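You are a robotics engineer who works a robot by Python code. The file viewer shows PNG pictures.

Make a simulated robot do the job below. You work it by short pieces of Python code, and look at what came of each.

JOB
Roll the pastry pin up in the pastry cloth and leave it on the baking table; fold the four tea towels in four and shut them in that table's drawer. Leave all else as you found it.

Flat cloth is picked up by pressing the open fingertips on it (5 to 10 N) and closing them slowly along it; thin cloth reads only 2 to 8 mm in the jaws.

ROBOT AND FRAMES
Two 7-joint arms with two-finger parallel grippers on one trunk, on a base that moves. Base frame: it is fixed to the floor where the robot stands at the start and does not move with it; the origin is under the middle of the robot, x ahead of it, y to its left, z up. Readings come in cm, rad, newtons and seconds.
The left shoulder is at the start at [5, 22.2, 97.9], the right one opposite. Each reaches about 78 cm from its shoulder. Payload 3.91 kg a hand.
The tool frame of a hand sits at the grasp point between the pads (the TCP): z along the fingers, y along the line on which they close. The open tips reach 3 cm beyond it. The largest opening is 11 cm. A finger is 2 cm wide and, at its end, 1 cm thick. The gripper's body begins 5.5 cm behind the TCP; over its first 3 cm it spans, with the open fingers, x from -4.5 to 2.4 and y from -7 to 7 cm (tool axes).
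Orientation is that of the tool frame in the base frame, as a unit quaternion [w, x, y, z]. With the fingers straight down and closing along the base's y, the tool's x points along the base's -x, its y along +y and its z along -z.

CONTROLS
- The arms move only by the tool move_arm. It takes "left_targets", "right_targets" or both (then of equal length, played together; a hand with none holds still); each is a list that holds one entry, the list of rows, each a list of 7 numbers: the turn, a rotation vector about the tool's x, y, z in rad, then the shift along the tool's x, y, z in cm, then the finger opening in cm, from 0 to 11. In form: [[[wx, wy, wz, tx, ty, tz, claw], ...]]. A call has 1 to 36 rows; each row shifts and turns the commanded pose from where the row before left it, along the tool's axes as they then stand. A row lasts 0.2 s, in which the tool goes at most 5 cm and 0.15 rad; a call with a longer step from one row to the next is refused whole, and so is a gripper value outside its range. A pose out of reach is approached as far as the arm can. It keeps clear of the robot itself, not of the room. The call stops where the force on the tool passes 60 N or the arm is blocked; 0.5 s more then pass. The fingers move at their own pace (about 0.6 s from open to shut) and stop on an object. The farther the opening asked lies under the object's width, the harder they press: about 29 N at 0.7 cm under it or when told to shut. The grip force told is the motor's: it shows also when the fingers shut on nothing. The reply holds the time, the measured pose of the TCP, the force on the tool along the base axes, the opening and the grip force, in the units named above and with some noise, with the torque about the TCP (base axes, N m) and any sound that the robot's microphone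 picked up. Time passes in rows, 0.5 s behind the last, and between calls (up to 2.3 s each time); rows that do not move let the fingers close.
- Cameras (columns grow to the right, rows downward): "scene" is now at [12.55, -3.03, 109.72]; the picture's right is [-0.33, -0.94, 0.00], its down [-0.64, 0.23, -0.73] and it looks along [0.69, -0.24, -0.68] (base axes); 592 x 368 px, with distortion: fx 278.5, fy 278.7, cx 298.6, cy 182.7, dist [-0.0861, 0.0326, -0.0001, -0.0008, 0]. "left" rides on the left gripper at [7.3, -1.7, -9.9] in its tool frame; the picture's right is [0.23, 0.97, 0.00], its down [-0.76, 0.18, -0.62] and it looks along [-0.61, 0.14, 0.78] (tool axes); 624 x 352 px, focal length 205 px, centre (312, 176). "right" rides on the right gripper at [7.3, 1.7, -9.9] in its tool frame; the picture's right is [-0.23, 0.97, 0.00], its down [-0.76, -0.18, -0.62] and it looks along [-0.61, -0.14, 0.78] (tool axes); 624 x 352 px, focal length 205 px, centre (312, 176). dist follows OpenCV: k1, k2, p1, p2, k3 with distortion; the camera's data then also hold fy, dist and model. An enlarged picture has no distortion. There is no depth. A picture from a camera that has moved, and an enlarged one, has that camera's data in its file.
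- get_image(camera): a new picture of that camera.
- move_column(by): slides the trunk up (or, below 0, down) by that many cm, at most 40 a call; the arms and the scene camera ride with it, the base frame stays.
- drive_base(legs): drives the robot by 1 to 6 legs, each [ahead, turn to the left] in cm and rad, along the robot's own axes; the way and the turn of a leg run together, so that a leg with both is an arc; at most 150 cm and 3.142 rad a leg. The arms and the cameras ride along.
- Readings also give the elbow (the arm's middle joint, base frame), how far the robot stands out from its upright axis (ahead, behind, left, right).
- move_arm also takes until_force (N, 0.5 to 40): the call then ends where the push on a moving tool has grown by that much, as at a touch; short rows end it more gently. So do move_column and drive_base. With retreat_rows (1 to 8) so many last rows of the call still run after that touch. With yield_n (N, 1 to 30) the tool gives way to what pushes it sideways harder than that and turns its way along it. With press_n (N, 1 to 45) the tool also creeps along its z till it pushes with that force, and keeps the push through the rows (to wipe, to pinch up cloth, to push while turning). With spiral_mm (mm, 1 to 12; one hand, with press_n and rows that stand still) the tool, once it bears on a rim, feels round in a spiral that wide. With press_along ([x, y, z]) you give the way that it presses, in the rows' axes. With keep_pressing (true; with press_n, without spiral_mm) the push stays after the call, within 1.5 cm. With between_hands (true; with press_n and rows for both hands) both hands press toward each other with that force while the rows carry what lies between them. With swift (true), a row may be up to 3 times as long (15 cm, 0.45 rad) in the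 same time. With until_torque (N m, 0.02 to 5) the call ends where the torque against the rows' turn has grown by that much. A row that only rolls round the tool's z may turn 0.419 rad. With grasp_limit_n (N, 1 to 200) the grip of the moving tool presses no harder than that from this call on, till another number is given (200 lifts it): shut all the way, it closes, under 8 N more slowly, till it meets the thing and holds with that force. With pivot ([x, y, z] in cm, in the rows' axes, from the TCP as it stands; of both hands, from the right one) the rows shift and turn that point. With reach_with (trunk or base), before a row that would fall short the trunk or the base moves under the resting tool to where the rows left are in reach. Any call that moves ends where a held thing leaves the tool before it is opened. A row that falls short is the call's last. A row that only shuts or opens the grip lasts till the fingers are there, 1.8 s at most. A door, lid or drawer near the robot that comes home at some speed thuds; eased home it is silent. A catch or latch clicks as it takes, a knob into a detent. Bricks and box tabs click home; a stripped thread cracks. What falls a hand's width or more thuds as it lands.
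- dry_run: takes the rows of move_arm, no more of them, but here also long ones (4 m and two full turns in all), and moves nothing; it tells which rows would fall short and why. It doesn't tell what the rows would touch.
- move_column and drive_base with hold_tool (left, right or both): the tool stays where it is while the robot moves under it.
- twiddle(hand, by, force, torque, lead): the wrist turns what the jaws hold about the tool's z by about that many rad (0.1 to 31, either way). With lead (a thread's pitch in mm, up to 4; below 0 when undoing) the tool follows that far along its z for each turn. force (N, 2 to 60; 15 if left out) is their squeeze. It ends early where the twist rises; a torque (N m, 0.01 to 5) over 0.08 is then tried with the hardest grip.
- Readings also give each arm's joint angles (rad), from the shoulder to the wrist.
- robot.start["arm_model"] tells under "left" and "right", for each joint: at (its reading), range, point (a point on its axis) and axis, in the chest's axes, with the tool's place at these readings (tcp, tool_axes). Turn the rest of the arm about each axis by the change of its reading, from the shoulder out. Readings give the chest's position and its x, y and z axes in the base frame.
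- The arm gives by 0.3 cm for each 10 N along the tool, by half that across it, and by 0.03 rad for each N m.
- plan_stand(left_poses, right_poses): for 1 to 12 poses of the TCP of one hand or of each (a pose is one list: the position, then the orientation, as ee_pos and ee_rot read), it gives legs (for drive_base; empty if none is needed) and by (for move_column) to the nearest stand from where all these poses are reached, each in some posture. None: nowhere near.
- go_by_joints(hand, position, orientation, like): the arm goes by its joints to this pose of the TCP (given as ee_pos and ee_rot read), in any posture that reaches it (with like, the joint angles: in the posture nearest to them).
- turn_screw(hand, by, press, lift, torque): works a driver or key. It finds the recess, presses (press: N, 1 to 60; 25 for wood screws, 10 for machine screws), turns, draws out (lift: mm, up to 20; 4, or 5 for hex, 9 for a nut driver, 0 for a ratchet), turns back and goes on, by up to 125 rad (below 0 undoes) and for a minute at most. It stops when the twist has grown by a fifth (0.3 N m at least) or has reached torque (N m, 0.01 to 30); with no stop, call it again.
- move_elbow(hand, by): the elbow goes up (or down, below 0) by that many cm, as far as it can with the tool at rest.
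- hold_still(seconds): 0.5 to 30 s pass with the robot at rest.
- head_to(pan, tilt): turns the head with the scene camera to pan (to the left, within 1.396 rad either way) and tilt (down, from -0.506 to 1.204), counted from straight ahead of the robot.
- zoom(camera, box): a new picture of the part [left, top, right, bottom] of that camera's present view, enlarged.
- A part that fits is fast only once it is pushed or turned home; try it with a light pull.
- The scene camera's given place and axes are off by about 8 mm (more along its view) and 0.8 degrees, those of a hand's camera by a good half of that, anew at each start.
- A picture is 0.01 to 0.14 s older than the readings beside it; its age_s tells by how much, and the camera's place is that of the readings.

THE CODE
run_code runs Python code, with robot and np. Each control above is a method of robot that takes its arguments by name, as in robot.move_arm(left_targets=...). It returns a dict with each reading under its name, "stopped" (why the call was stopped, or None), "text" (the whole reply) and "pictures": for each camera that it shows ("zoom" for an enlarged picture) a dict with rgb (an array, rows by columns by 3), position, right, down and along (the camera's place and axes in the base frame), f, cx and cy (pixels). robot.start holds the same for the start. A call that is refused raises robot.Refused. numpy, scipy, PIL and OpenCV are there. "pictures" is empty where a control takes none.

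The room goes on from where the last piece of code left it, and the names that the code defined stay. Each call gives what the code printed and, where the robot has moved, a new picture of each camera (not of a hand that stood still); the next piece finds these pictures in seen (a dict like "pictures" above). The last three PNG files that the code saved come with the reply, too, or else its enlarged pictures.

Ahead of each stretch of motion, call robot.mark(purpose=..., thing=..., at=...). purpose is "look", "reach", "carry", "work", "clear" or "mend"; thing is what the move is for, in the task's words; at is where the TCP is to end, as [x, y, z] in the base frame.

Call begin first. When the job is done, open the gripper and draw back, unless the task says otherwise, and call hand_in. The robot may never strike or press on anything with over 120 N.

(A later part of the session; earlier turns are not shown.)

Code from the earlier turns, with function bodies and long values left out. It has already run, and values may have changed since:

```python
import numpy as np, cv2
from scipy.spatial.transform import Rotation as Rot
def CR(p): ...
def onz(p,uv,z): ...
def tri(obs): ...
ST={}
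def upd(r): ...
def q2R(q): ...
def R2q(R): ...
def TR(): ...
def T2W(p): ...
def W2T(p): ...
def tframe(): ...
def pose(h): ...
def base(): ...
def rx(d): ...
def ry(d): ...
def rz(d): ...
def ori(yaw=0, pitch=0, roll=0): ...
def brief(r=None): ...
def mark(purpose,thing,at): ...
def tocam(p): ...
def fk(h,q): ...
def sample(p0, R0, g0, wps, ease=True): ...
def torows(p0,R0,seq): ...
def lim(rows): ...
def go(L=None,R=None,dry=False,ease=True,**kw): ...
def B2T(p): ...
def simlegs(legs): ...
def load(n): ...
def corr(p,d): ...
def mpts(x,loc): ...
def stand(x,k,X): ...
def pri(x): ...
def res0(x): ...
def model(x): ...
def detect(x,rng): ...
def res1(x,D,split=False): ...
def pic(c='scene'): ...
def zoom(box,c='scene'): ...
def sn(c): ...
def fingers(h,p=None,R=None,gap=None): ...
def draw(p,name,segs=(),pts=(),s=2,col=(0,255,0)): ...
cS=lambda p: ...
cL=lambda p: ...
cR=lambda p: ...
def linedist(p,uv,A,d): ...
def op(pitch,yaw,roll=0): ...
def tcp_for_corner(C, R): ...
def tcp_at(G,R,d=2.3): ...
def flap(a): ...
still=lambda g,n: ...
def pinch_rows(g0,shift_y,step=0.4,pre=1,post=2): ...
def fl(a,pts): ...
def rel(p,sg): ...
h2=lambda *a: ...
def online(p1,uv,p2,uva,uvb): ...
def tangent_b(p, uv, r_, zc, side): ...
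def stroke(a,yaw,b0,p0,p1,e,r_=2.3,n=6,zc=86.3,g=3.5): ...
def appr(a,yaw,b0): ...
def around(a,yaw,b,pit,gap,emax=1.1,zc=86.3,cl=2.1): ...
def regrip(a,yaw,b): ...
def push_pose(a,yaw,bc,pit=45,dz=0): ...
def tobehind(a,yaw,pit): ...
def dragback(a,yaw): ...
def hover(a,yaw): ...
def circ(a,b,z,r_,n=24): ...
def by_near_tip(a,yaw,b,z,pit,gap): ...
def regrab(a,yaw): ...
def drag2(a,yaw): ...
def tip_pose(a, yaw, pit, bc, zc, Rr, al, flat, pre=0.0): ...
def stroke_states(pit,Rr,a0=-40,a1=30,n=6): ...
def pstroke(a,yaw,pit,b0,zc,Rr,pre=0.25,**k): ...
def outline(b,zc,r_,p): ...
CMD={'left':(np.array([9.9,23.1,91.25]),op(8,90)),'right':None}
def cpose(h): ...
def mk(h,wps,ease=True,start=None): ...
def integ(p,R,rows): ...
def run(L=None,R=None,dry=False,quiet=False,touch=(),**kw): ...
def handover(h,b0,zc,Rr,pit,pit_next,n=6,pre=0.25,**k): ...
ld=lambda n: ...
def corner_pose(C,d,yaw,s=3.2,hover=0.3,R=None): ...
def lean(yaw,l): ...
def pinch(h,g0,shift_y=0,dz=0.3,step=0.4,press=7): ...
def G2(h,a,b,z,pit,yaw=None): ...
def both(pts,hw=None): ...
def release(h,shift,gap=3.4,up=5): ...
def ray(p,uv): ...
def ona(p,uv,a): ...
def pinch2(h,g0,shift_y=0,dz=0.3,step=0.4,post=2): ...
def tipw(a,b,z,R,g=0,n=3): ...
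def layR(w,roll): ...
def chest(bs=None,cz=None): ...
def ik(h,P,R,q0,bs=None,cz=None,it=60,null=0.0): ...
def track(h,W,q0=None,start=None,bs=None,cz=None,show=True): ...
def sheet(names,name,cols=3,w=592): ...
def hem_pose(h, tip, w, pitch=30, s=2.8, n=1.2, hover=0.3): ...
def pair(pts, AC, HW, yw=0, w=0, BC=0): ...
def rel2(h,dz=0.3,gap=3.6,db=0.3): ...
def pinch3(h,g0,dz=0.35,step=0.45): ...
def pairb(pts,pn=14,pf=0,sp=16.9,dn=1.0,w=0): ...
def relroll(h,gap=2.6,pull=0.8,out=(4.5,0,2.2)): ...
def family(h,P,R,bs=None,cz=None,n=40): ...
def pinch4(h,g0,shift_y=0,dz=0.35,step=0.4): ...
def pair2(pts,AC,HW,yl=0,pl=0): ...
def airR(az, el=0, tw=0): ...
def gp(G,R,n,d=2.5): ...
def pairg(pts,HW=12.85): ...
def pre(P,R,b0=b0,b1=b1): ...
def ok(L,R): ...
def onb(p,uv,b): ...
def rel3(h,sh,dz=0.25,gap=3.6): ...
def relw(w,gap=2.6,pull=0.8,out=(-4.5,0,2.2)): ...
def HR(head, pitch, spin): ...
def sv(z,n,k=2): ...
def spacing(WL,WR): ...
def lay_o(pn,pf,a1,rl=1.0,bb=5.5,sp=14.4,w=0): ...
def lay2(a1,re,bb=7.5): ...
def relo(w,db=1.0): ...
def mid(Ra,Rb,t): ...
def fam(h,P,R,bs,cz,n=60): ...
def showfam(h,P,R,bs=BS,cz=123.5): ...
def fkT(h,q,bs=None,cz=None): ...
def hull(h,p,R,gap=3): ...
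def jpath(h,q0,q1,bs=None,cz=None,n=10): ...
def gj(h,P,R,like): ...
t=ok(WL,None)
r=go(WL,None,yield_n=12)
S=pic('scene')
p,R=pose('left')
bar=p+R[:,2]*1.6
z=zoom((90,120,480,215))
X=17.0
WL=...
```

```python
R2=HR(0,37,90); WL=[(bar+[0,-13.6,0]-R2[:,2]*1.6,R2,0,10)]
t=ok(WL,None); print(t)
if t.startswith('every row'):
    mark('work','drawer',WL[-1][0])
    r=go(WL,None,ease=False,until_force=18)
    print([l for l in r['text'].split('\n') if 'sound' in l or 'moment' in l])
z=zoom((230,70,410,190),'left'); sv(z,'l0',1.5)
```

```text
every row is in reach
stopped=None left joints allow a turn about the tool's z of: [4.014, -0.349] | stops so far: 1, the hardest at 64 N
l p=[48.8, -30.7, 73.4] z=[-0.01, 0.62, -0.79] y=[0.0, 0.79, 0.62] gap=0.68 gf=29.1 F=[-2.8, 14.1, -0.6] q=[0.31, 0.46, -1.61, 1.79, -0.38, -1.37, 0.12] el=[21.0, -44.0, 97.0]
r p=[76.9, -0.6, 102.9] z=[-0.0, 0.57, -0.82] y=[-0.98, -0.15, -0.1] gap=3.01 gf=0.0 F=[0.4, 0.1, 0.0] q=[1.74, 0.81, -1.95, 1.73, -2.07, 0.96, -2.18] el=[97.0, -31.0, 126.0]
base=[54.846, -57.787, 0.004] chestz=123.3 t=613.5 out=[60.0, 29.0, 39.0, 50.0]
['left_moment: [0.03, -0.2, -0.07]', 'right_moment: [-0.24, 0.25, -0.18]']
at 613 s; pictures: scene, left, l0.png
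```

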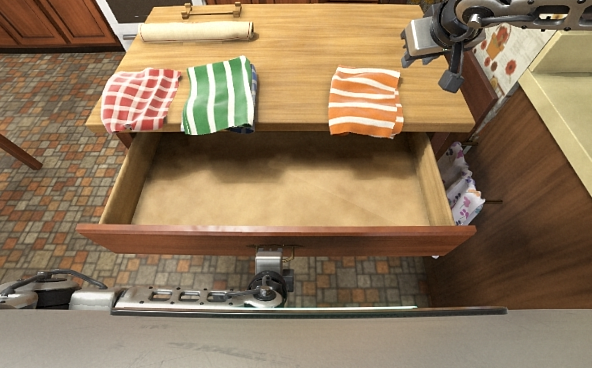

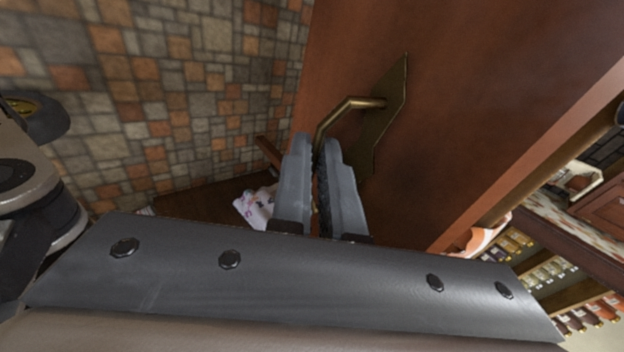

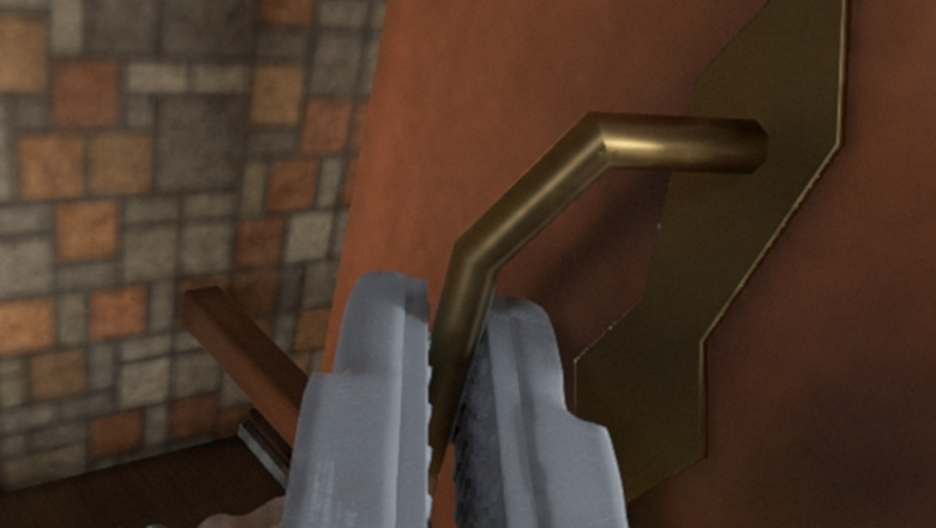

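```python
p,R=pose('left')
mark('work','drawer',p+[0,-13,0])
r=upd(robot.drive_base(legs=[[-13,0]],until_force=18)); CMD['left']=CMD['right']=None; brief(r)
print([l for l in r['text'].split('\n') if 'sound' in l or 'stop' in l])
S=pic('scene'); sv(S,'s0',2)
```

```text
stopped=stopped in leg 1: the force on the tool changed by as much as was asked; the commanded pose now lies on the row's line, as far along as the tool got stops so far: 1, the hardest at 64 N | stopped in leg 1: the force on the tool changed by as much as was asked; the commanded pose now lies on the row's line, as far along as the tool got
l p=[48.7, -35.9, 74.0] z=[-0.01, 0.63, -0.78] y=[0.0, 0.78, 0.63] gap=0.68 gf=29.3 F=[-1.1, -2.7, 1.0] q=[0.32, 0.46, -1.6, 1.8, -0.39, -1.38, 0.11] el=[21.0, -50.0, 97.0]
r p=[77.0, -6.6, 103.0] z=[-0.0, 0.57, -0.82] y=[-0.98, -0.15, -0.1] gap=3.01 gf=0.1 F=[0.0, -2.0, -0.5] q=[1.74, 0.81, -1.95, 1.73, -2.07, 0.96, -2.18] el=[97.0, -36.0, 126.0]
base=[55.317, -63.507, 0.001] chestz=123.3 t=616.5 out=[59.0, 29.0, 39.0, 50.0]
['stops so far: 1, the hardest at 64 N', "stopped in leg 1: the force on the tool changed by as much as was asked; the commanded pose now lies on the row's line, as far along as the tool got"]
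at 617 s; pictures: scene, right, left, s0.png
```

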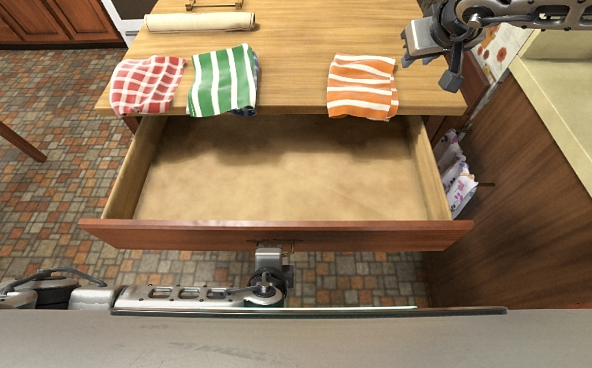

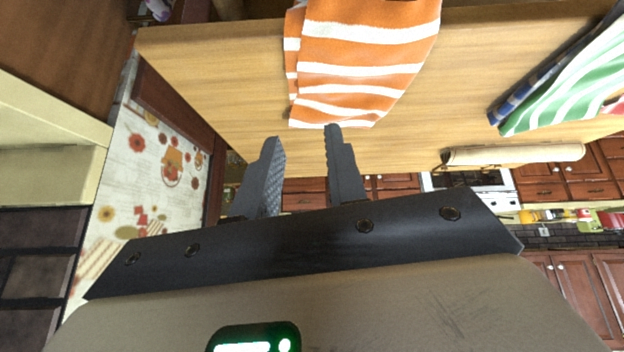

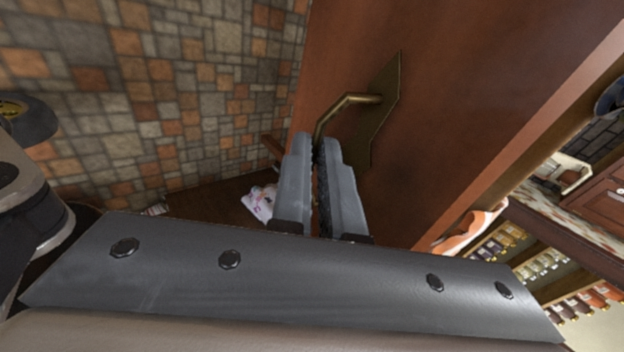

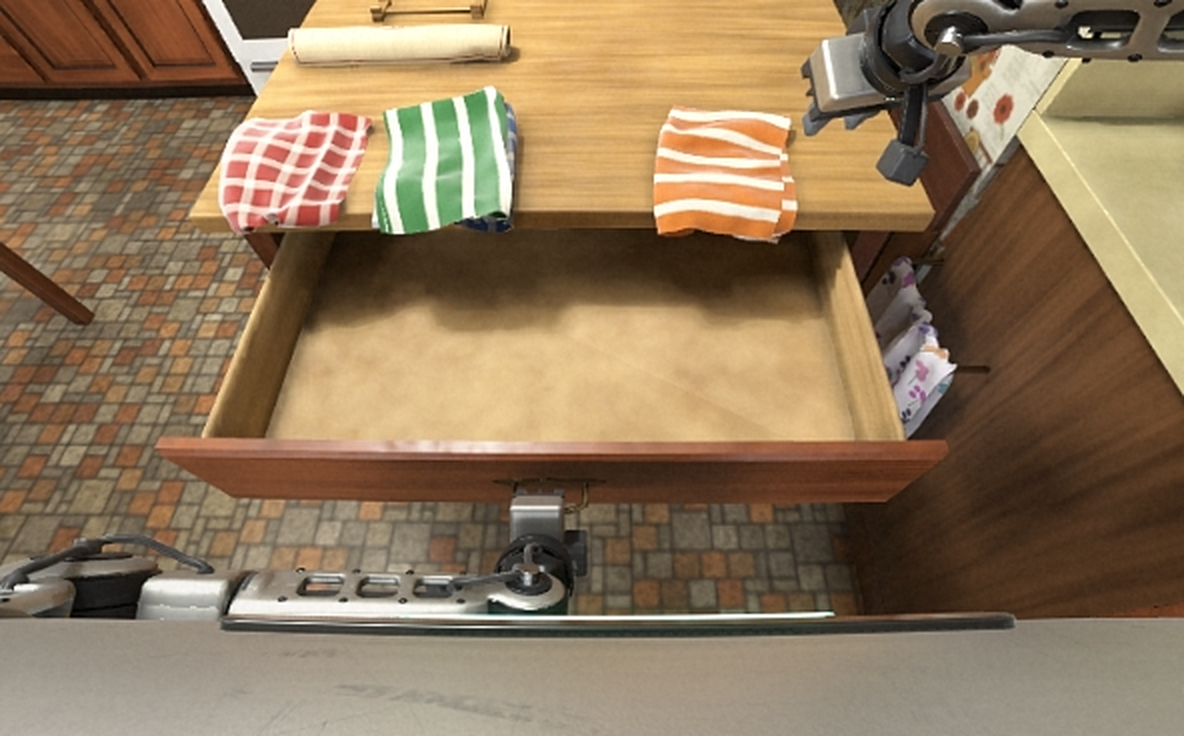

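```python
z=zoom((70,190,490,270)); 
Zf=zoom((70,205,170,262)); Zg2=zoom((390,205,490,262))
Z_red=zoom((100,45,200,125)); sv(Z_red,'z0',2)
Z_bg=zoom((175,60,275,125)); sv(Z_bg,'z1',2)
Z_or=zoom((315,65,410,125)); sv(Z_or,'z2',2)
S=pic('scene')
print('panel top',[np.round(onz(S,np.array(uv)/2,80.7),1) for uv in [(163,438),(156,449),(944,441),(948,451),(550,440),(550,452)]])
print('floor',[np.round(onz(S,np.array(uv)/2,67.5),1) for uv in [(265,437),(335,232),(857,438),(812,232)]])
print('side top',[np.round(onz(S,np.array(uv)/2,77.3),1) for uv in [(202,435),(285,232),(906,438),(846,232)]])
print('table edge',[np.round(onz(S,np.array(uv)/2,83.9),1) for uv in [(192,213),(600,211),(932,212)]])
p,R=pose('left'); print(p+R[:,2]*1.6)
```

```text
panel top [array([  7.3, -29.6,  80.7]), array([  7.1, -30.9,  80.7]), array([ 90.6, -29.9,  80.7]), array([ 90.7, -31.1,  80.7]), array([ 49.3, -29.5,  80.7]), array([ 49.3, -30.9,  80.7])]
floor [array([  9.8, -23.4,  67.5]), array([ 9.7, 14.2, 67.5]), array([ 87.9, -23.5,  67.5]), array([89.6, 13.6, 67.5])]
side top [array([  8.8, -27.7,  77.3]), array([ 8.8,  4.4, 77.3]), array([ 88.6, -28. ,  77.3]), array([89.3,  3.8, 77.3])]
table edge [array([-0.1,  1.6, 83.9]), array([54.4,  0.6, 83.9]), array([97.8,  0.9, 83.9])]
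[ 48.70422996 -34.89647384  72.72871572]
at 617 s; pictures: z0.png, z1.png, z2.png
```

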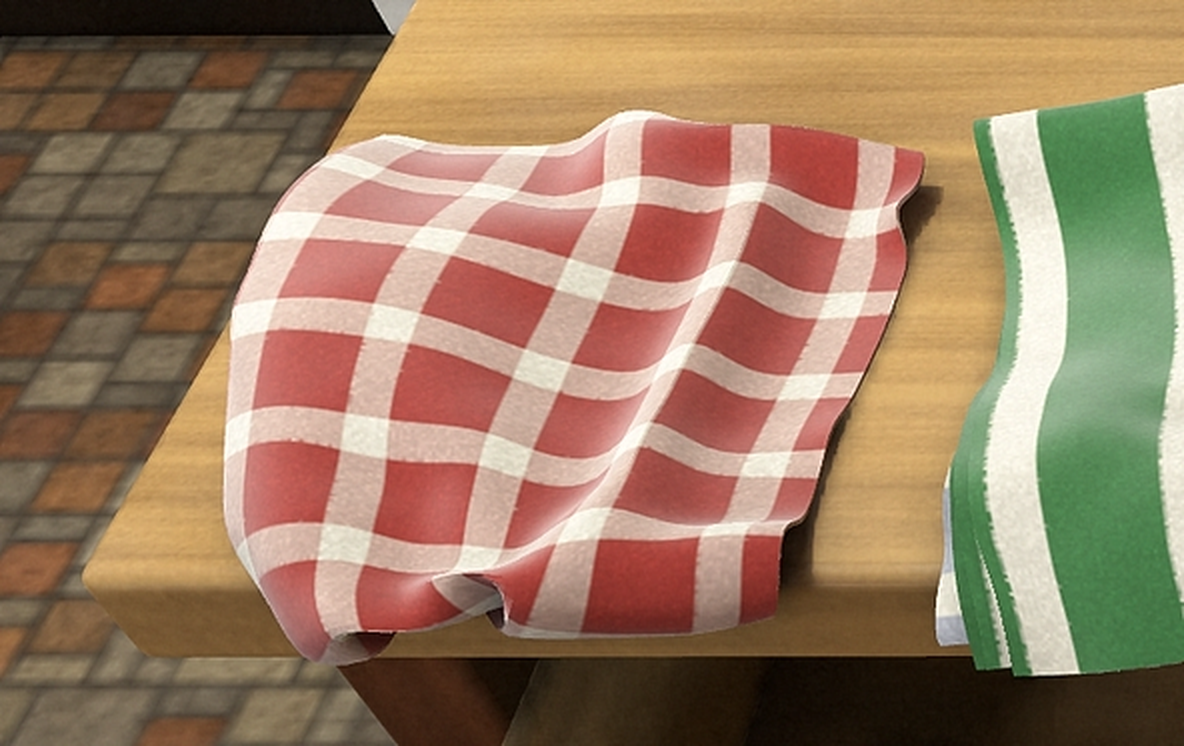

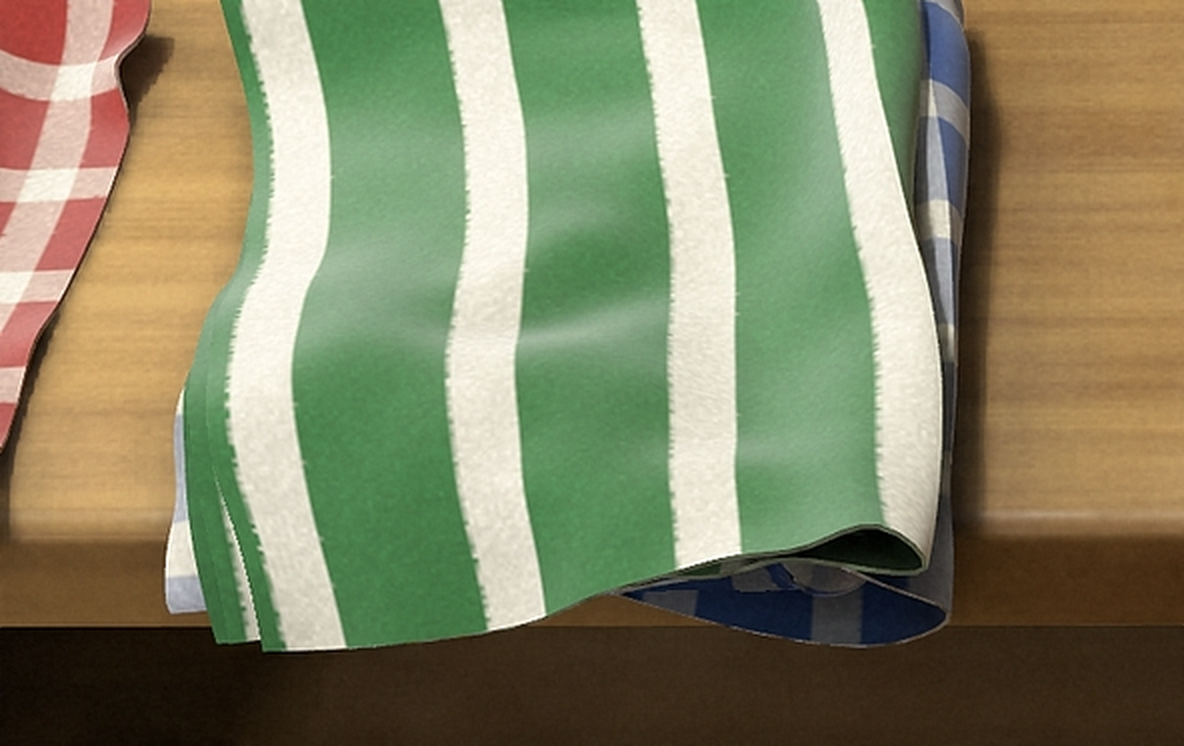

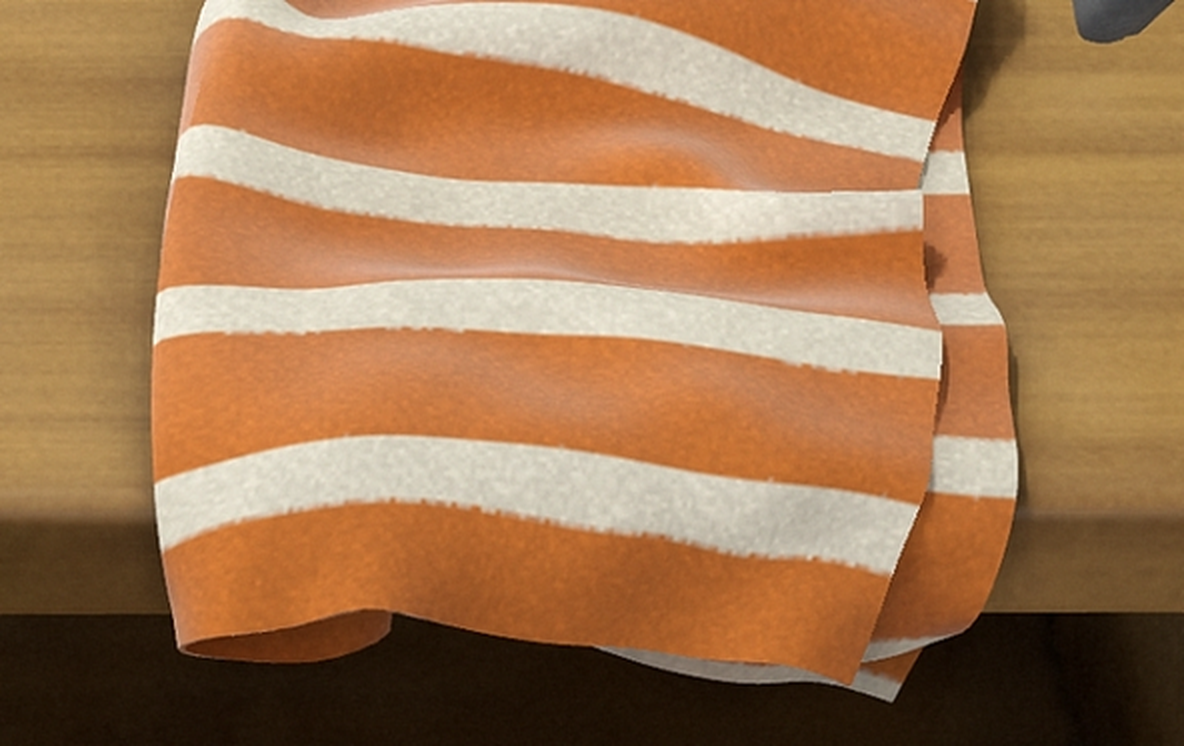

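```python
p,R=pose('left')
RG=HR(0,72,90)
WL=[(p,R,2.8,1),(p-R[:,2]*2.0+[0,0,0.6],R,2.8,2),(np.array([45,-36.5,86.]),HR(0,42,90),4,4),(np.array([38,-25,91.]),HR(0,58,90),7,4),(np.array([33,-12,87.5]),RG,8,5)]
print(lim(mk('left',WL)),ok(WL,None)); track('left',WL)
for P,Rn,g in sample(p,R,0.7,WL):
    H=hull('left',P,Rn,max(g,1)); m=(H[:,1]>-32)&(H[:,1]<-28.5)
    print(np.round(P,1),'front',round(H[:,1].max(),1),'zmin',round(H[:,2].min(),1))
```

```text
(16, 4.33, 0.086) every row is in reach
1 [ 0.32  0.47 -1.6   1.8  -0.39 -1.37  0.11] 0.0 0.0 [ 21. -50.  97.]
3 [ 0.31  0.49 -1.61  1.9  -0.39 -1.45  0.09] 0.0 0.0 [ 21. -50.  97.]
7 [ 0.37  0.67 -1.57  2.3  -0.36 -1.62 -0.02] 0.0 0.0 [ 16. -49. 100.]
11 [ 0.54  0.92 -1.45  2.26 -0.38 -1.32  0.02] 0.0 0.0 [ 11. -48. 107.]
16 [ 0.61  0.84 -1.38  1.72 -0.64 -0.92  0.28] 0.0 0.0 [ 12. -46. 106.]
[ 48.7 -35.9  74. ] front -32.1 zmin 70.1
[ 48.7 -36.5  74.7] front -32.8 zmin 70.8
[ 48.7 -37.2  76.1] front -33.4 zmin 72.3
[ 48.4 -37.1  78.2] front -33.2 zmin 74.2
[ 47.5 -37.   80.9] front -33.0 zmin 76.9
[ 46.3 -36.8  83.8] front -32.7 zmin 79.7
[ 45.  -36.5  86. ] front -32.3 zmin 81.8
[ 43.5 -35.   87.7] front -30.5 zmin 83.2
[ 41.5 -32.   89.3] front -27.2 zmin 84.5
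[ 39.6 -28.3  90.5] front -23.4 zmin 85.4
[ 38. -25.  91.] front -20.1 zmin 85.6
[ 36.7 -22.1  90.7] front -17.2 zmin 85.2
[ 35.5 -19.   89.9] front -14.2 zmin 84.4
[ 34.4 -16.   88.9] front -11.4 zmin 83.4
[ 33.6 -13.6  88. ] front -9.1 zmin 82.4
[ 33.  -12.   87.5] front -7.6 zmin 81.8
at 617 s; pictures: scene
```

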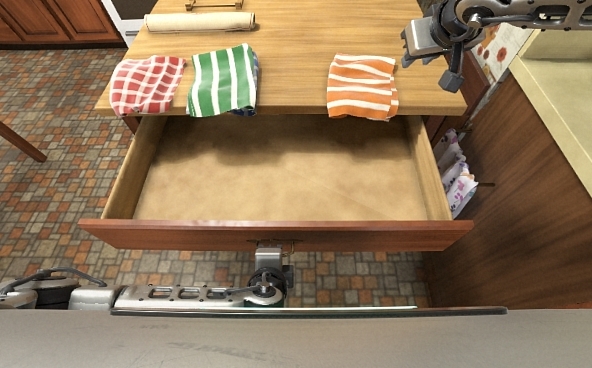

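```python
WL=[(p,R,2.8,1),(p-R[:,2]*2.0+[0,0,0.6],R,2.8,2),(np.array([45,-37.1,86.]),HR(0,41,90),3.4,4),(np.array([38,-25,91.]),HR(0,58,90),7,4),(np.array([32.5,-12,87.]),RG,8,6)]
t=ok(WL,None); print(t)
if t.startswith('every row'):
    mark('clear','drawer',WL[2][0])
    mark('reach','blue and green tea towels',WL[-1][0])
    r=go(WL,None)
Lp=pic('left'); sv(Lp,'l0',2)
```

```text
every row is in reach
stopped=None left joints allow a turn about the tool's z of: [3.84, -4.712] | stops so far: 1, the hardest at 64 N
l p=[32.5, -12.0, 87.0] z=[-0.0, 0.95, -0.31] y=[0.0, 0.31, 0.95] gap=7.99 gf=0.1 F=[-0.8, -0.9, 2.6] q=[0.6, 0.83, -1.37, 1.7, -0.66, -0.9, 0.29] el=[12.0, -46.0, 106.0]
r p=[77.0, -6.6, 103.0] z=[-0.0, 0.57, -0.82] y=[-0.98, -0.15, -0.1] gap=3.01 gf=0.0 F=[0.6, -1.5, 0.0] q=[1.73, 0.81, -1.95, 1.73, -2.07, 0.96, -2.18] el=[97.0, -36.0, 126.0]
base=[55.308, -63.511, 0.001] chestz=123.5 t=620.5 out=[60.0, 29.0, 50.0, 50.0]
at 621 s; pictures: scene, left, l0.png
```

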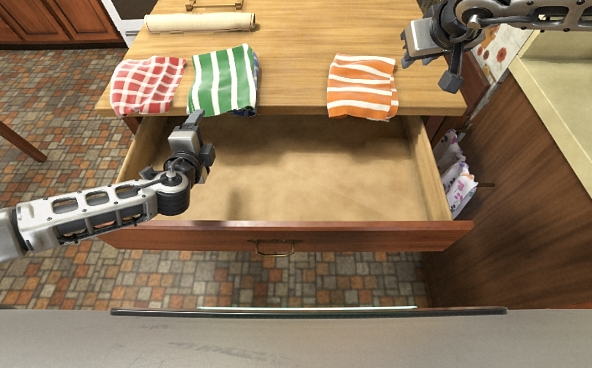

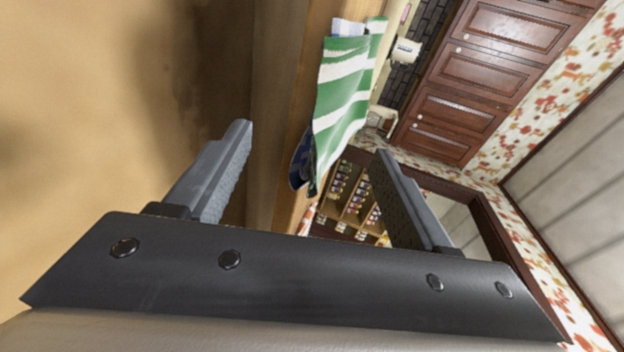

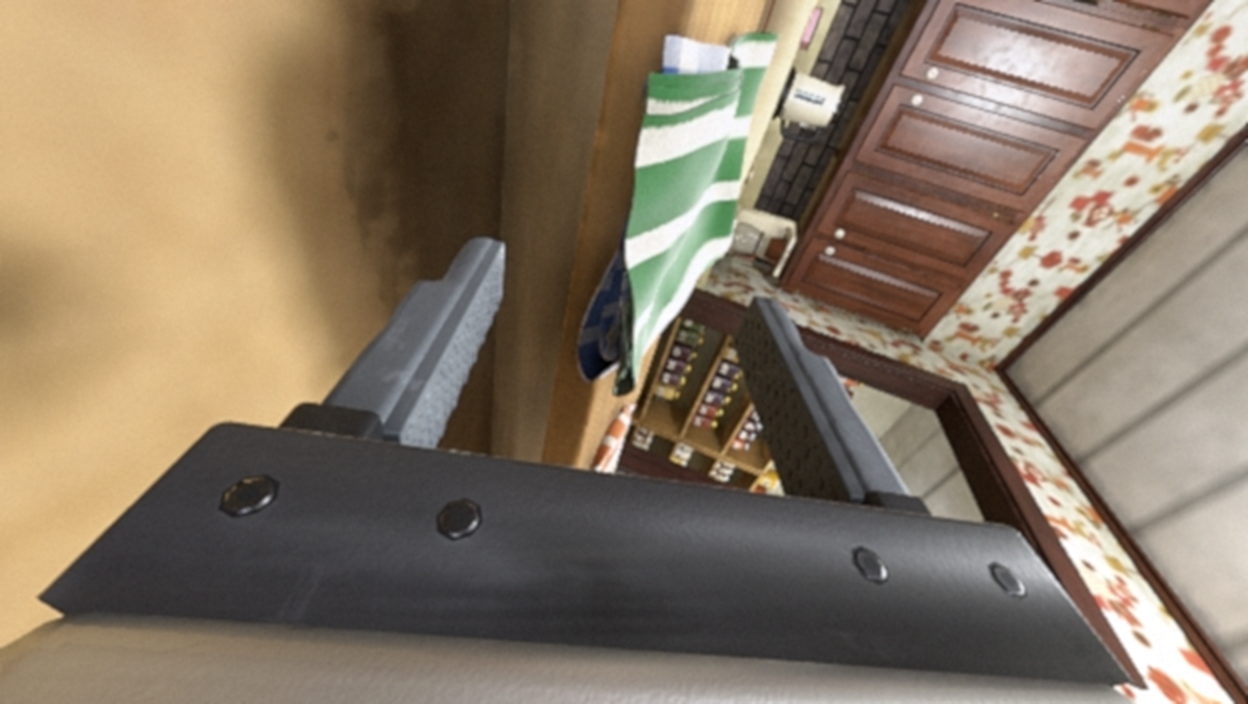

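```python
ZL=zoom((250,10,420,205),'left'); sv(ZL,'l0',2)
ZL2=zoom((270,110,350,205),'left'); sv(ZL2,'l1',2)
ZS=zoom((178,75,270,133)); sv(ZS,'z0',2)
```

```text
at 621 s; pictures: l0.png, l1.png, z0.png
```

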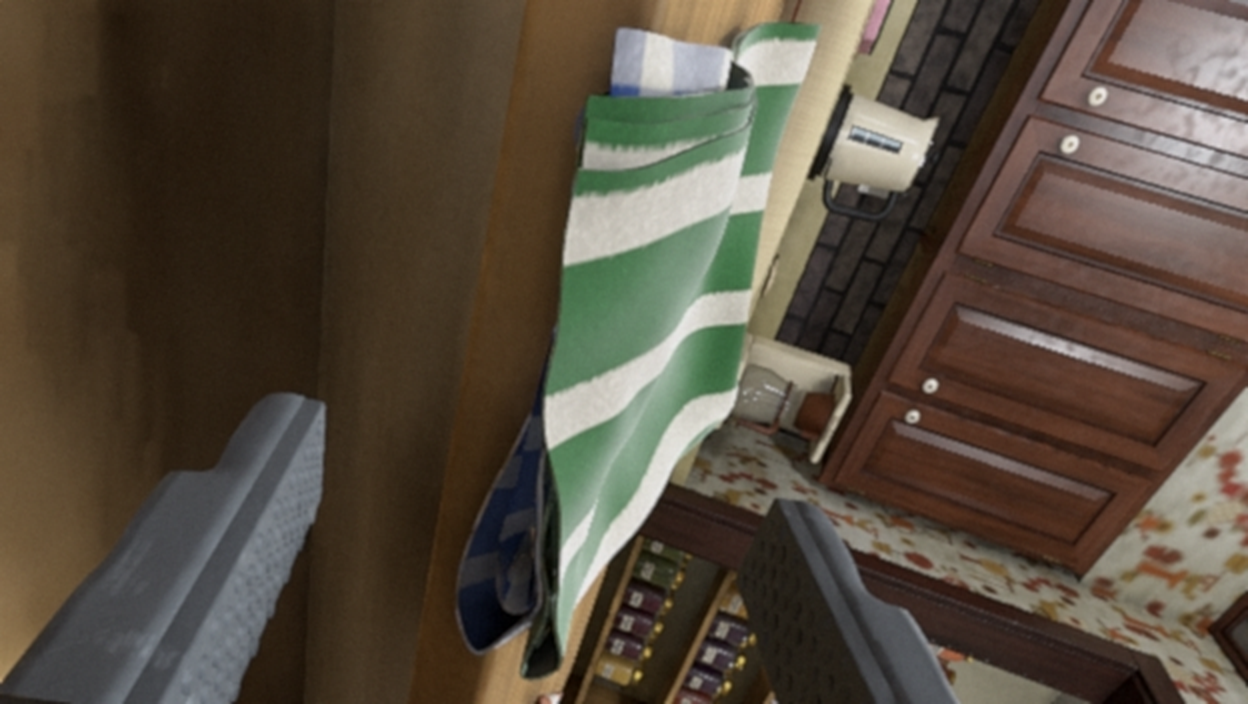

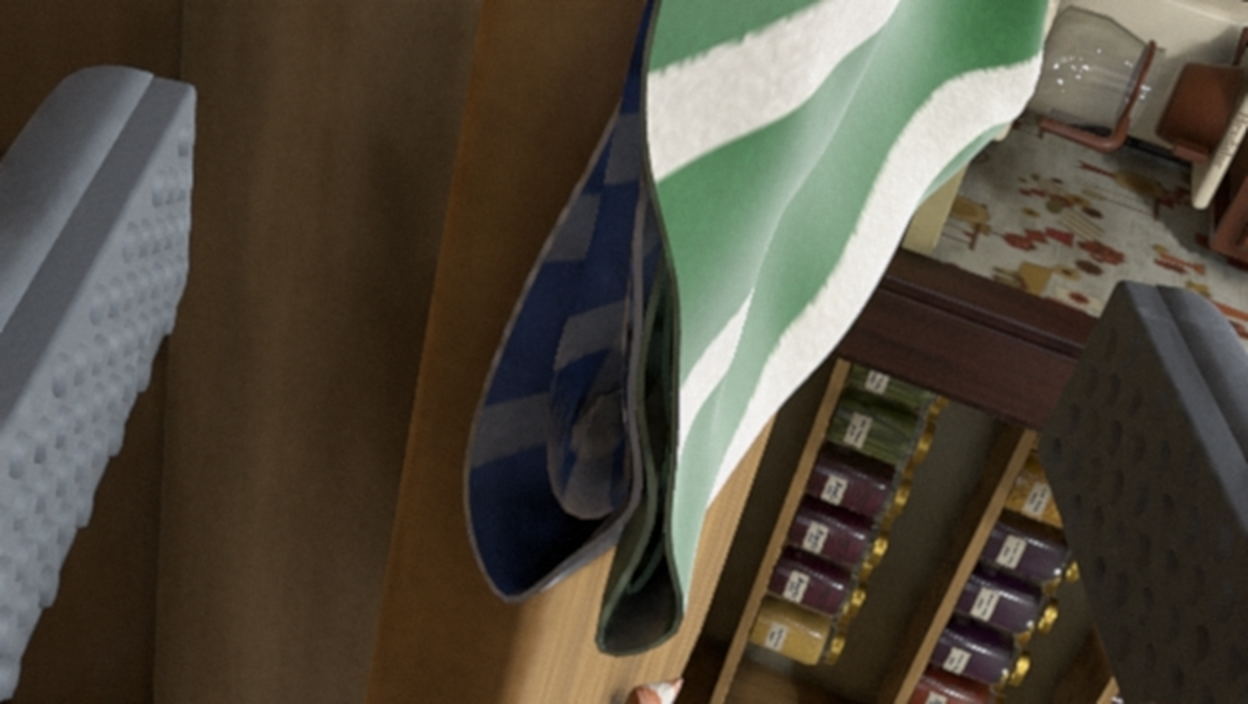

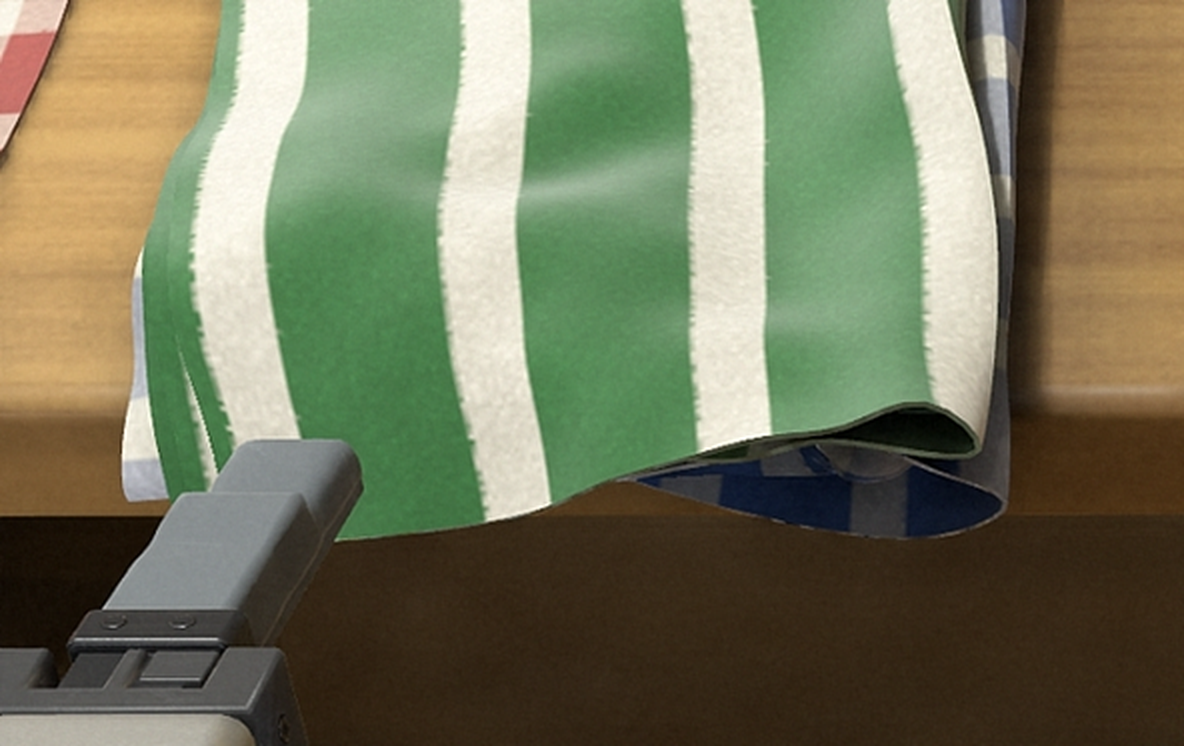

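```python
T_=lambda A,a,B,b:[np.round(x,2) for x in tri([(A,np.array(a)/2),(B,np.array(b)/2)])]
print('g stripe2 L',T_(ZL,(545,397),ZS,(486,521)))
print('g stripe2 R',T_(ZL,(550,448),ZS,(551,503)))
print('g stripe3 L',T_(ZL2,(680,385),ZS,(699,450)))
print('g corner',T_(ZL,(588,97),ZS,(178,535)))
print('b corner',T_(ZL,(617,28),ZS,(127,498)))
print('b loop R',T_(ZL2,(510,600),ZS,(1005,505)))
print('b bottom stripe',T_(ZL2,(468,470),ZS,(905,537)),T_(ZL2,(475,420),ZS,(850,535)))
print('b bottom stripe2',T_(ZL2,(540,262),ZS,(718,508)),T_(ZL2,(560,215),ZS,(680,497)))
print('b inner',T_(ZL2,(590,518),ZS,(912,460)),T_(ZL2,(552,430),ZS,(855,480)))
```

```text
g stripe2 L [array([33.2 , -2.84, 84.28]), array([0.05, 0.05])]
g stripe2 R [array([34.57, -2.75, 84.7 ]), array([0.08, 0.08])]
g stripe3 L [array([37.71, -2.39, 85.73]), array([0.07, 0.07])]
g corner [array([26.77, -2.57, 83.62]), array([0.01, 0.01])]
b corner [array([25.53, -1.57, 83.66]), array([0., 0.])]
b loop R [array([43.42, -1.93, 83.88]), array([0.13, 0.13])]
b bottom stripe [array([41.21, -1.69, 82.68]), array([0.06, 0.06])] [array([40.12, -1.71, 82.69]), array([0., 0.])]
b bottom stripe2 [array([37.35, -1.14, 82.98]), array([0.07, 0.07])] [array([36.57, -0.95, 83.09]), array([0.06, 0.06])]
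b inner [array([41.58, -1.42, 84.7 ]), array([0.21, 0.21])] [array([40.29, -1.11, 83.74]), array([0.1, 0.1])]
at 621 s; pictures: none, as the robot has not moved
```

```python
def GR(h,pit,toe,w=0): return rz(w)@HR(0,pit,90 if h=='left' else -90)@Rot.from_euler('y',-toe,degrees=True).as_matrix()
def upv(R): return R[:,1]*np.sign(R[2,1]+R[1,1])
def lowtip(h,a,b,z,pit,toe,gap,g,n):
    # the lower (robot-side) pad's tip edge stands at (a,b,z) when the jaws are 'gap' apart; g is the commanded opening
    R=GR(h,pit,toe); return (np.array([a,b,z])-R[:,2]*3+upv(R)*gap/2,R,g,n)
TOE={'left':8,'right':20}
def slide(h,a0,da,th=0.9,zf=70.4):
    pts=[(0,0.6,85.3,76,0),(0.18,-3.6,85.0,66,4),(0.38,-7,81,53,4),(0.58,-9.8,75.5,42,4),(0.74,-13,71.8,31,4),(0.9,-17.3,zf+0.2,17,4),(1,-20.8,zf,4,4)]
    return [lowtip(h,a0+da*f,b,z,pit,TOE[h],th,0,n) for f,b,z,pit,n in pts[1:]]
def clear(h,W,start,g0=1):
    out=[]
    for P,Rn,g in sample(*start,g0,W):
        pts=[(x,y,z) for x in(-4.5,2.4) for y in np.linspace(-7,7,15) for z in np.linspace(-5.5,-12,8)]+[(5*np.cos(t),5*np.sin(t),z) for t in np.linspace(0,6.3,12) for z in np.linspace(-12,-24,8)]+[(x,y,z) for x in(6,10.5) for y in(-3.7,3.7) for z in(-9,-14)]
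        H=P+np.array(pts)@Rn.T
        d=np.hypot(np.maximum(np.maximum(H[:,1]+29.4,-31.2-H[:,1]),0),np.maximum(H[:,2]-80.7,0)).min()
        ds=min(np.hypot(np.maximum(np.maximum(H[:,0]-hi,lo-H[:,0]),0),np.maximum(H[:,2]-77.3,0)).min() for lo,hi in((8.7,10),(87.8,89.2)))
        out.append((round(d,1),round(ds,1),round(H[:,2].min(),1)))
    return out
for cz in (123.5,116,111):
  print('cz',cz)
  for h,a0,da in(('left',28.7,11),('right',40.3,11),('left',65,1),('right',76.5,1)):
    g0=lowtip(h,a0,0,81.2,76,TOE[h],10,10,3); g1=lowtip(h,a0,0.6,85.3,76,TOE[h],0.9,0,3)
    q,ep,er,el=ik(h,g0[0],g0[1],[0.8,0.3,-1.45,1.2,-0.4,-0.8,0.2],None,cz)
    W=[g1]+slide(h,a0,da)
    q2,worst=track(h,W,q,(g0[0],g0[1]),None,cz,show=False)
    print('  ',h,a0,np.round(q,2),round(ep,1),np.round(el),'end',np.round(q2,2),round(worst,1))
print(clear('right',slide('right',40.3,11),lowtip('right',40.3,0.6,85.3,76,20,0.9,0,3)[:2]))
```

```text
cz 123.5
   left 28.7 [ 0.71  0.71 -1.27  1.2  -1.07 -0.42  0.73] 0.0 [ 15. -43. 106.] end [ 1.13  0.54 -2.02  1.35  1.29 -0.7  -0.57] 0.0
   right 40.3 [ 0.91 -0.37 -1.71  0.3  -0.86 -0.52  0.78] 1.0 [ 65. -37. 107.] end [ 0.87  0.17 -1.62  1.08  1.15 -0.8  -0.6 ] 1.4
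   left 65 [ 0.86 -0.29 -1.5   0.48 -0.75 -0.73  0.46] 0.0 [ 43. -37. 105.] end [ 0.71 -0.25 -1.18  0.67  0.63 -1.11 -0.68] 0.0
   right 76.5 [ 0.62  0.63 -1.07  1.14 -1.76 -0.2   1.25] 0.0 [ 94. -43. 104.] end [ 1.35  0.57 -2.54  1.28 -0.57  0.3   1.49] 0.0
cz 116
   left 28.7 [ 0.84  0.87 -1.33  1.46 -0.63 -0.47  0.37] 0.0 [ 12. -43. 102.] end [ 1.19  0.68 -1.85  1.6   1.23 -0.92 -0.53] 0.0
   right 40.3 [ 0.96 -0.16 -1.47  0.82 -0.54 -0.65  0.22] 0.0 [ 71. -34. 100.] end [ 0.89  0.27 -1.46  1.36  1.05 -1.03 -0.5 ] 0.0
   left 65 [ 0.94 -0.1  -1.46  0.94 -0.48 -0.91  0.13] 0.0 [ 38. -34.  99.] end [ 0.79 -0.13 -1.22  1.04  0.7  -1.34 -0.52] 0.0
   right 76.5 [ 0.77  0.8  -1.2   1.42 -0.81 -0.24  0.46] 0.0 [ 98. -42. 101.] end [ 1.49  0.78 -2.36  1.54  1.96 -0.46 -1.14] 0.0
cz 111
   left 28.7 [ 0.94  0.94 -1.36  1.59 -0.39 -0.51  0.19] 0.0 [ 10. -43. 100.] end [ 1.23  0.75 -1.75  1.72  1.25 -1.06 -0.52] 0.0
   right 40.3 [ 1.03 -0.1  -1.45  1.01 -0.36 -0.75  0.05] 0.0 [ 73. -33.  96.] end [ 0.92  0.3  -1.37  1.5   1.04 -1.17 -0.45] 0.0
   left 65 [ 1.01 -0.05 -1.44  1.11 -0.35 -1.    0.01] 0.0 [ 37. -33.  96.] end [ 0.84 -0.1  -1.19  1.19  0.73 -1.48 -0.47] 0.0
   right 76.5 [ 0.93  0.89 -1.32  1.55 -0.48 -0.29  0.25] 0.0 [ 99. -42.  99.] end [ 1.66  0.83 -2.42  1.67  1.94 -0.51 -1.07] 0.0
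[(np.float64(7.9), np.float64(29.6), np.float64(80.9)), (np.float64(8.6), np.float64(30.2), np.float64(81.2)), (np.float64(9.3), np.float64(30.8), np.float64(81.6)), (np.float64(9.9), np.float64(31.4), np.float64(81.9)), (np.float64(9.5), np.float64(31.0), np.float64(82.0)), (np.float64(8.8), np.float64(30.3), np.float64(81.5)), (np.float64(8.1), np.float64(29.6), np.float64(80.8)), (np.float64(7.5), np.float64(28.9), np.float64(80.1)), (np.float64(6.8), np.float64(28.2), np.float64(79.3)), (np.float64(6.0), np.float64(27.4), np.float64(78.3)), (np.float64(5.3), np.float64(26.6), np.float64(77.3)), (np.float64(4.7), np.float64(26.0), np.float64(76.4)), (np.float64(4.2), np.float64(25.4), np.float64(75.8)), (np.float64(3.7), np.float64(24.9), np.float64(75.2)), (np.float64(3.3), np.float64(24.4), np.float64(74.7)), (np.float64(3.0), np.float64(23.9), np.float64(74.6)), (np.float64(2.8), np.float64(23.5), np.float64(74.7)), (np.float64(2.5), np.float64(23.0), np.float64(74.9)), (np.float64(2.3), np.float64(22.6), np.float64(75.2)), (np.float64(2.1), np.float64(22.3), np.float64(75.5)), (np.float64(1.9), np.float64(22.0), np.float64(76.0)), (np.float64(1.7), np.float64(21.8), np.float64(76.4)), (np.float64(1.5), np.float64(21.6), np.float64(76.8)), (np.float64(1.3), np.float64(21.5), np.float64(77.1))]
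at 621 s; pictures: none, as the robot has not moved
```

```python
RGr=GR('right',72,20); PPr=np.array([48,-12,88.])
for cz in (123.5,111.5):
    p,R=pose('right'); q0,ep,er,el=ik('right',p,R,ST['right_joint angles'],None,cz); print(cz,np.round(q0,2),np.round(el))
    q1r,ep,er,el=ik('right',PPr,RGr,[0.9,0.2,-1.5,1.4,-0.4,-0.9,0.1],None,cz); print(np.round(q1r,2),ep,np.round(el))
    jpath('right',q0,q1r,None,cz)
```

```text
123.5 [ 1.73  0.8  -1.95  1.73 -2.07  0.97 -2.17] [ 98. -36. 126.]
[ 0.77  0.17 -1.56  1.37 -0.59 -0.9   0.21] 4.31279763631474e-09 [ 81. -38. 102.]
0.0 tcp [ 77.  -7. 103.] z [-0.    0.57 -0.82] bmax -3.7 zmin 99.7 wrist [ 77. -17. 119.] elbow [ 98. -36. 126.]
0.1 tcp [ 70.  -8. 100.] z [-0.25  0.49 -0.84] bmax -5.6 zmin 96.2 wrist [ 75. -17. 116.] elbow [ 96. -35. 124.]
0.2 tcp [ 64. -10.  98.] z [-0.47  0.41 -0.78] bmax -6.3 zmin 94.1 wrist [ 73. -17. 113.] elbow [ 95. -34. 122.]
0.3 tcp [ 58. -11.  97.] z [-0.66  0.35 -0.67] bmax -6.0 zmin 93.5 wrist [ 70. -18. 110.] elbow [ 93. -33. 120.]
0.4 tcp [ 53. -12.  98.] z [-0.79  0.33 -0.52] bmax -6.2 zmin 93.3 wrist [ 68. -18. 107.] elbow [ 91. -33. 117.]
0.5 tcp [ 50. -12.  98.] z [-0.86  0.37 -0.35] bmax -7.1 zmin 93.3 wrist [ 66. -20. 105.] elbow [ 90. -33. 115.]
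0.6 tcp [ 47. -12.  98.] z [-0.86  0.46 -0.21] bmax -8.3 zmin 94.8 wrist [ 64. -21. 102.] elbow [ 88. -33. 112.]
0.7 tcp [ 46. -11.  97.] z [-0.8   0.59 -0.12] bmax -7.5 zmin 91.0 wrist [ 61. -23. 100.] elbow [ 86. -34. 109.]
0.8 tcp [ 46. -11.  95.] z [-0.68  0.72 -0.1 ] bmax -7.0 zmin 87.7 wrist [ 59. -25.  97.] elbow [ 84. -35. 107.]
0.9 tcp [ 47. -11.  92.] z [-0.52  0.84 -0.16] bmax -7.7 zmin 85.3 wrist [ 57. -27.  95.] elbow [ 82. -36. 104.]
1.0 tcp [ 48. -12.  88.] z [-0.34  0.89 -0.29] bmax -8.2 zmin 82.7 wrist [ 54. -29.  94.] elbow [ 81. -38. 102.]
111.5 [ 1.96  0.81 -1.86  1.71 -1.81  1.15 -2.34] [ 98. -38. 119.]
[ 0.95  0.25 -1.49  1.71 -0.27 -1.1  -0.05] 7.932479279567555e-09 [ 83. -34.  95.]
0.0 tcp [ 77.  -7. 103.] z [-0.    0.57 -0.82] bmax -3.7 zmin 99.7 wrist [ 77. -17. 119.] elbow [ 98. -38. 119.]
0.1 tcp [ 69.  -8. 100.] z [-0.3   0.5  -0.81] bmax -5.1 zmin 96.3 wrist [ 75. -17. 116.] elbow [ 96. -36. 118.]
0.2 tcp [ 62. -10.  99.] z [-0.56  0.4  -0.73] bmax -7.1 zmin 94.6 wrist [ 72. -17. 112.] elbow [ 95. -34. 116.]
0.3 tcp [ 55. -11.  99.] z [-0.76  0.33 -0.57] bmax -6.9 zmin 94.8 wrist [ 70. -18. 109.] elbow [ 94. -33. 113.]
0.4 tcp [ 51. -13.  99.] z [-0.88  0.3  -0.37] bmax -6.8 zmin 93.8 wrist [ 67. -18. 106.] elbow [ 92. -32. 111.]
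0.5 tcp [ 47. -13. 100.] z [-0.92  0.34 -0.17] bmax -7.2 zmin 94.1 wrist [ 65. -20. 104.] elbow [ 91. -32. 108.]
0.6 tcp [ 46. -13. 101.] z [-0.89  0.45 -0.01] bmax -8.5 zmin 95.9 wrist [ 63. -21. 101.] elbow [ 89. -32. 105.]
0.7 tcp [ 45. -12. 100.] z [-0.8   0.59  0.06] bmax -7.6 zmin 92.2 wrist [ 60. -23.  99.] elbow [ 88. -32. 103.]
0.8 tcp [ 46. -11.  97.] z [-0.67  0.74  0.04] bmax -6.7 zmin 88.7 wrist [ 58. -25.  97.] elbow [ 86. -32. 100.]
0.9 tcp [ 47. -11.  93.] z [-0.51  0.86 -0.09] bmax -7.3 zmin 85.8 wrist [ 56. -27.  95.] elbow [ 84. -33.  97.]
1.0 tcp [ 48. -12.  88.] z [-0.34  0.89 -0.29] bmax -8.2 zmin 82.7 wrist [ 55. -29.  94.] elbow [ 83. -34.  95.]
at 621 s; pictures: none, as the robot has not moved
```

```python
mark('reach','blue and green tea towels',PPr)
r=gj('right',PPr,RGr,[0.77,0.17,-1.56,1.37,-0.59,-0.9,0.21])
r=upd(robot.move_column(by=-12,hold_tool='both')); CMD['left']=CMD['right']=None; brief(r)
Rp=pic('right'); sv(Rp,'r0',2)
```

```text
stopped=None stops so far: 1, the hardest at 64 N
l p=[32.5, -12.0, 87.0] z=[-0.0, 0.95, -0.31] y=[0.0, 0.31, 0.95] gap=7.99 gf=0.0 F=[-1.9, -0.5, 1.6] q=[0.6, 0.83, -1.37, 1.7, -0.65, -0.91, 0.29] el=[12.0, -46.0, 106.0]
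r p=[48.0, -12.0, 88.0] z=[-0.34, 0.89, -0.29] y=[-0.01, -0.31, -0.95] gap=3.01 gf=0.1 F=[0.6, -1.9, 1.2] q=[0.75, 0.18, -1.53, 1.39, -0.6, -0.89, 0.19] el=[81.0, -38.0, 102.0]
base=[55.308, -63.511, 0.001] chestz=123.4 t=623.8 out=[56.0, 29.0, 50.0, 32.0]
stopped=None stops so far: 1, the hardest at 64 N
l p=[32.5, -12.0, 87.2] z=[-0.0, 0.95, -0.31] y=[0.0, 0.31, 0.95] gap=7.99 gf=0.1 F=[-0.8, -1.4, 1.7] q=[0.79, 1.0, -1.32, 2.06, -0.3, -1.03, 0.01] el=[9.0, -45.0, 99.0]
r p=[48.0, -12.0, 88.0] z=[-0.34, 0.89, -0.29] y=[-0.0, -0.31, -0.95] gap=3.01 gf=0.0 F=[0.5, -1.8, 0.0] q=[0.92, 0.26, -1.46, 1.73, -0.28, -1.1, -0.08] el=[83.0, -35.0, 94.0]
base=[55.308, -63.511, 0.001] chestz=111.3 t=626.3 out=[56.0, 29.0, 53.0, 33.0]
at 626 s; pictures: scene, right, r0.png
```

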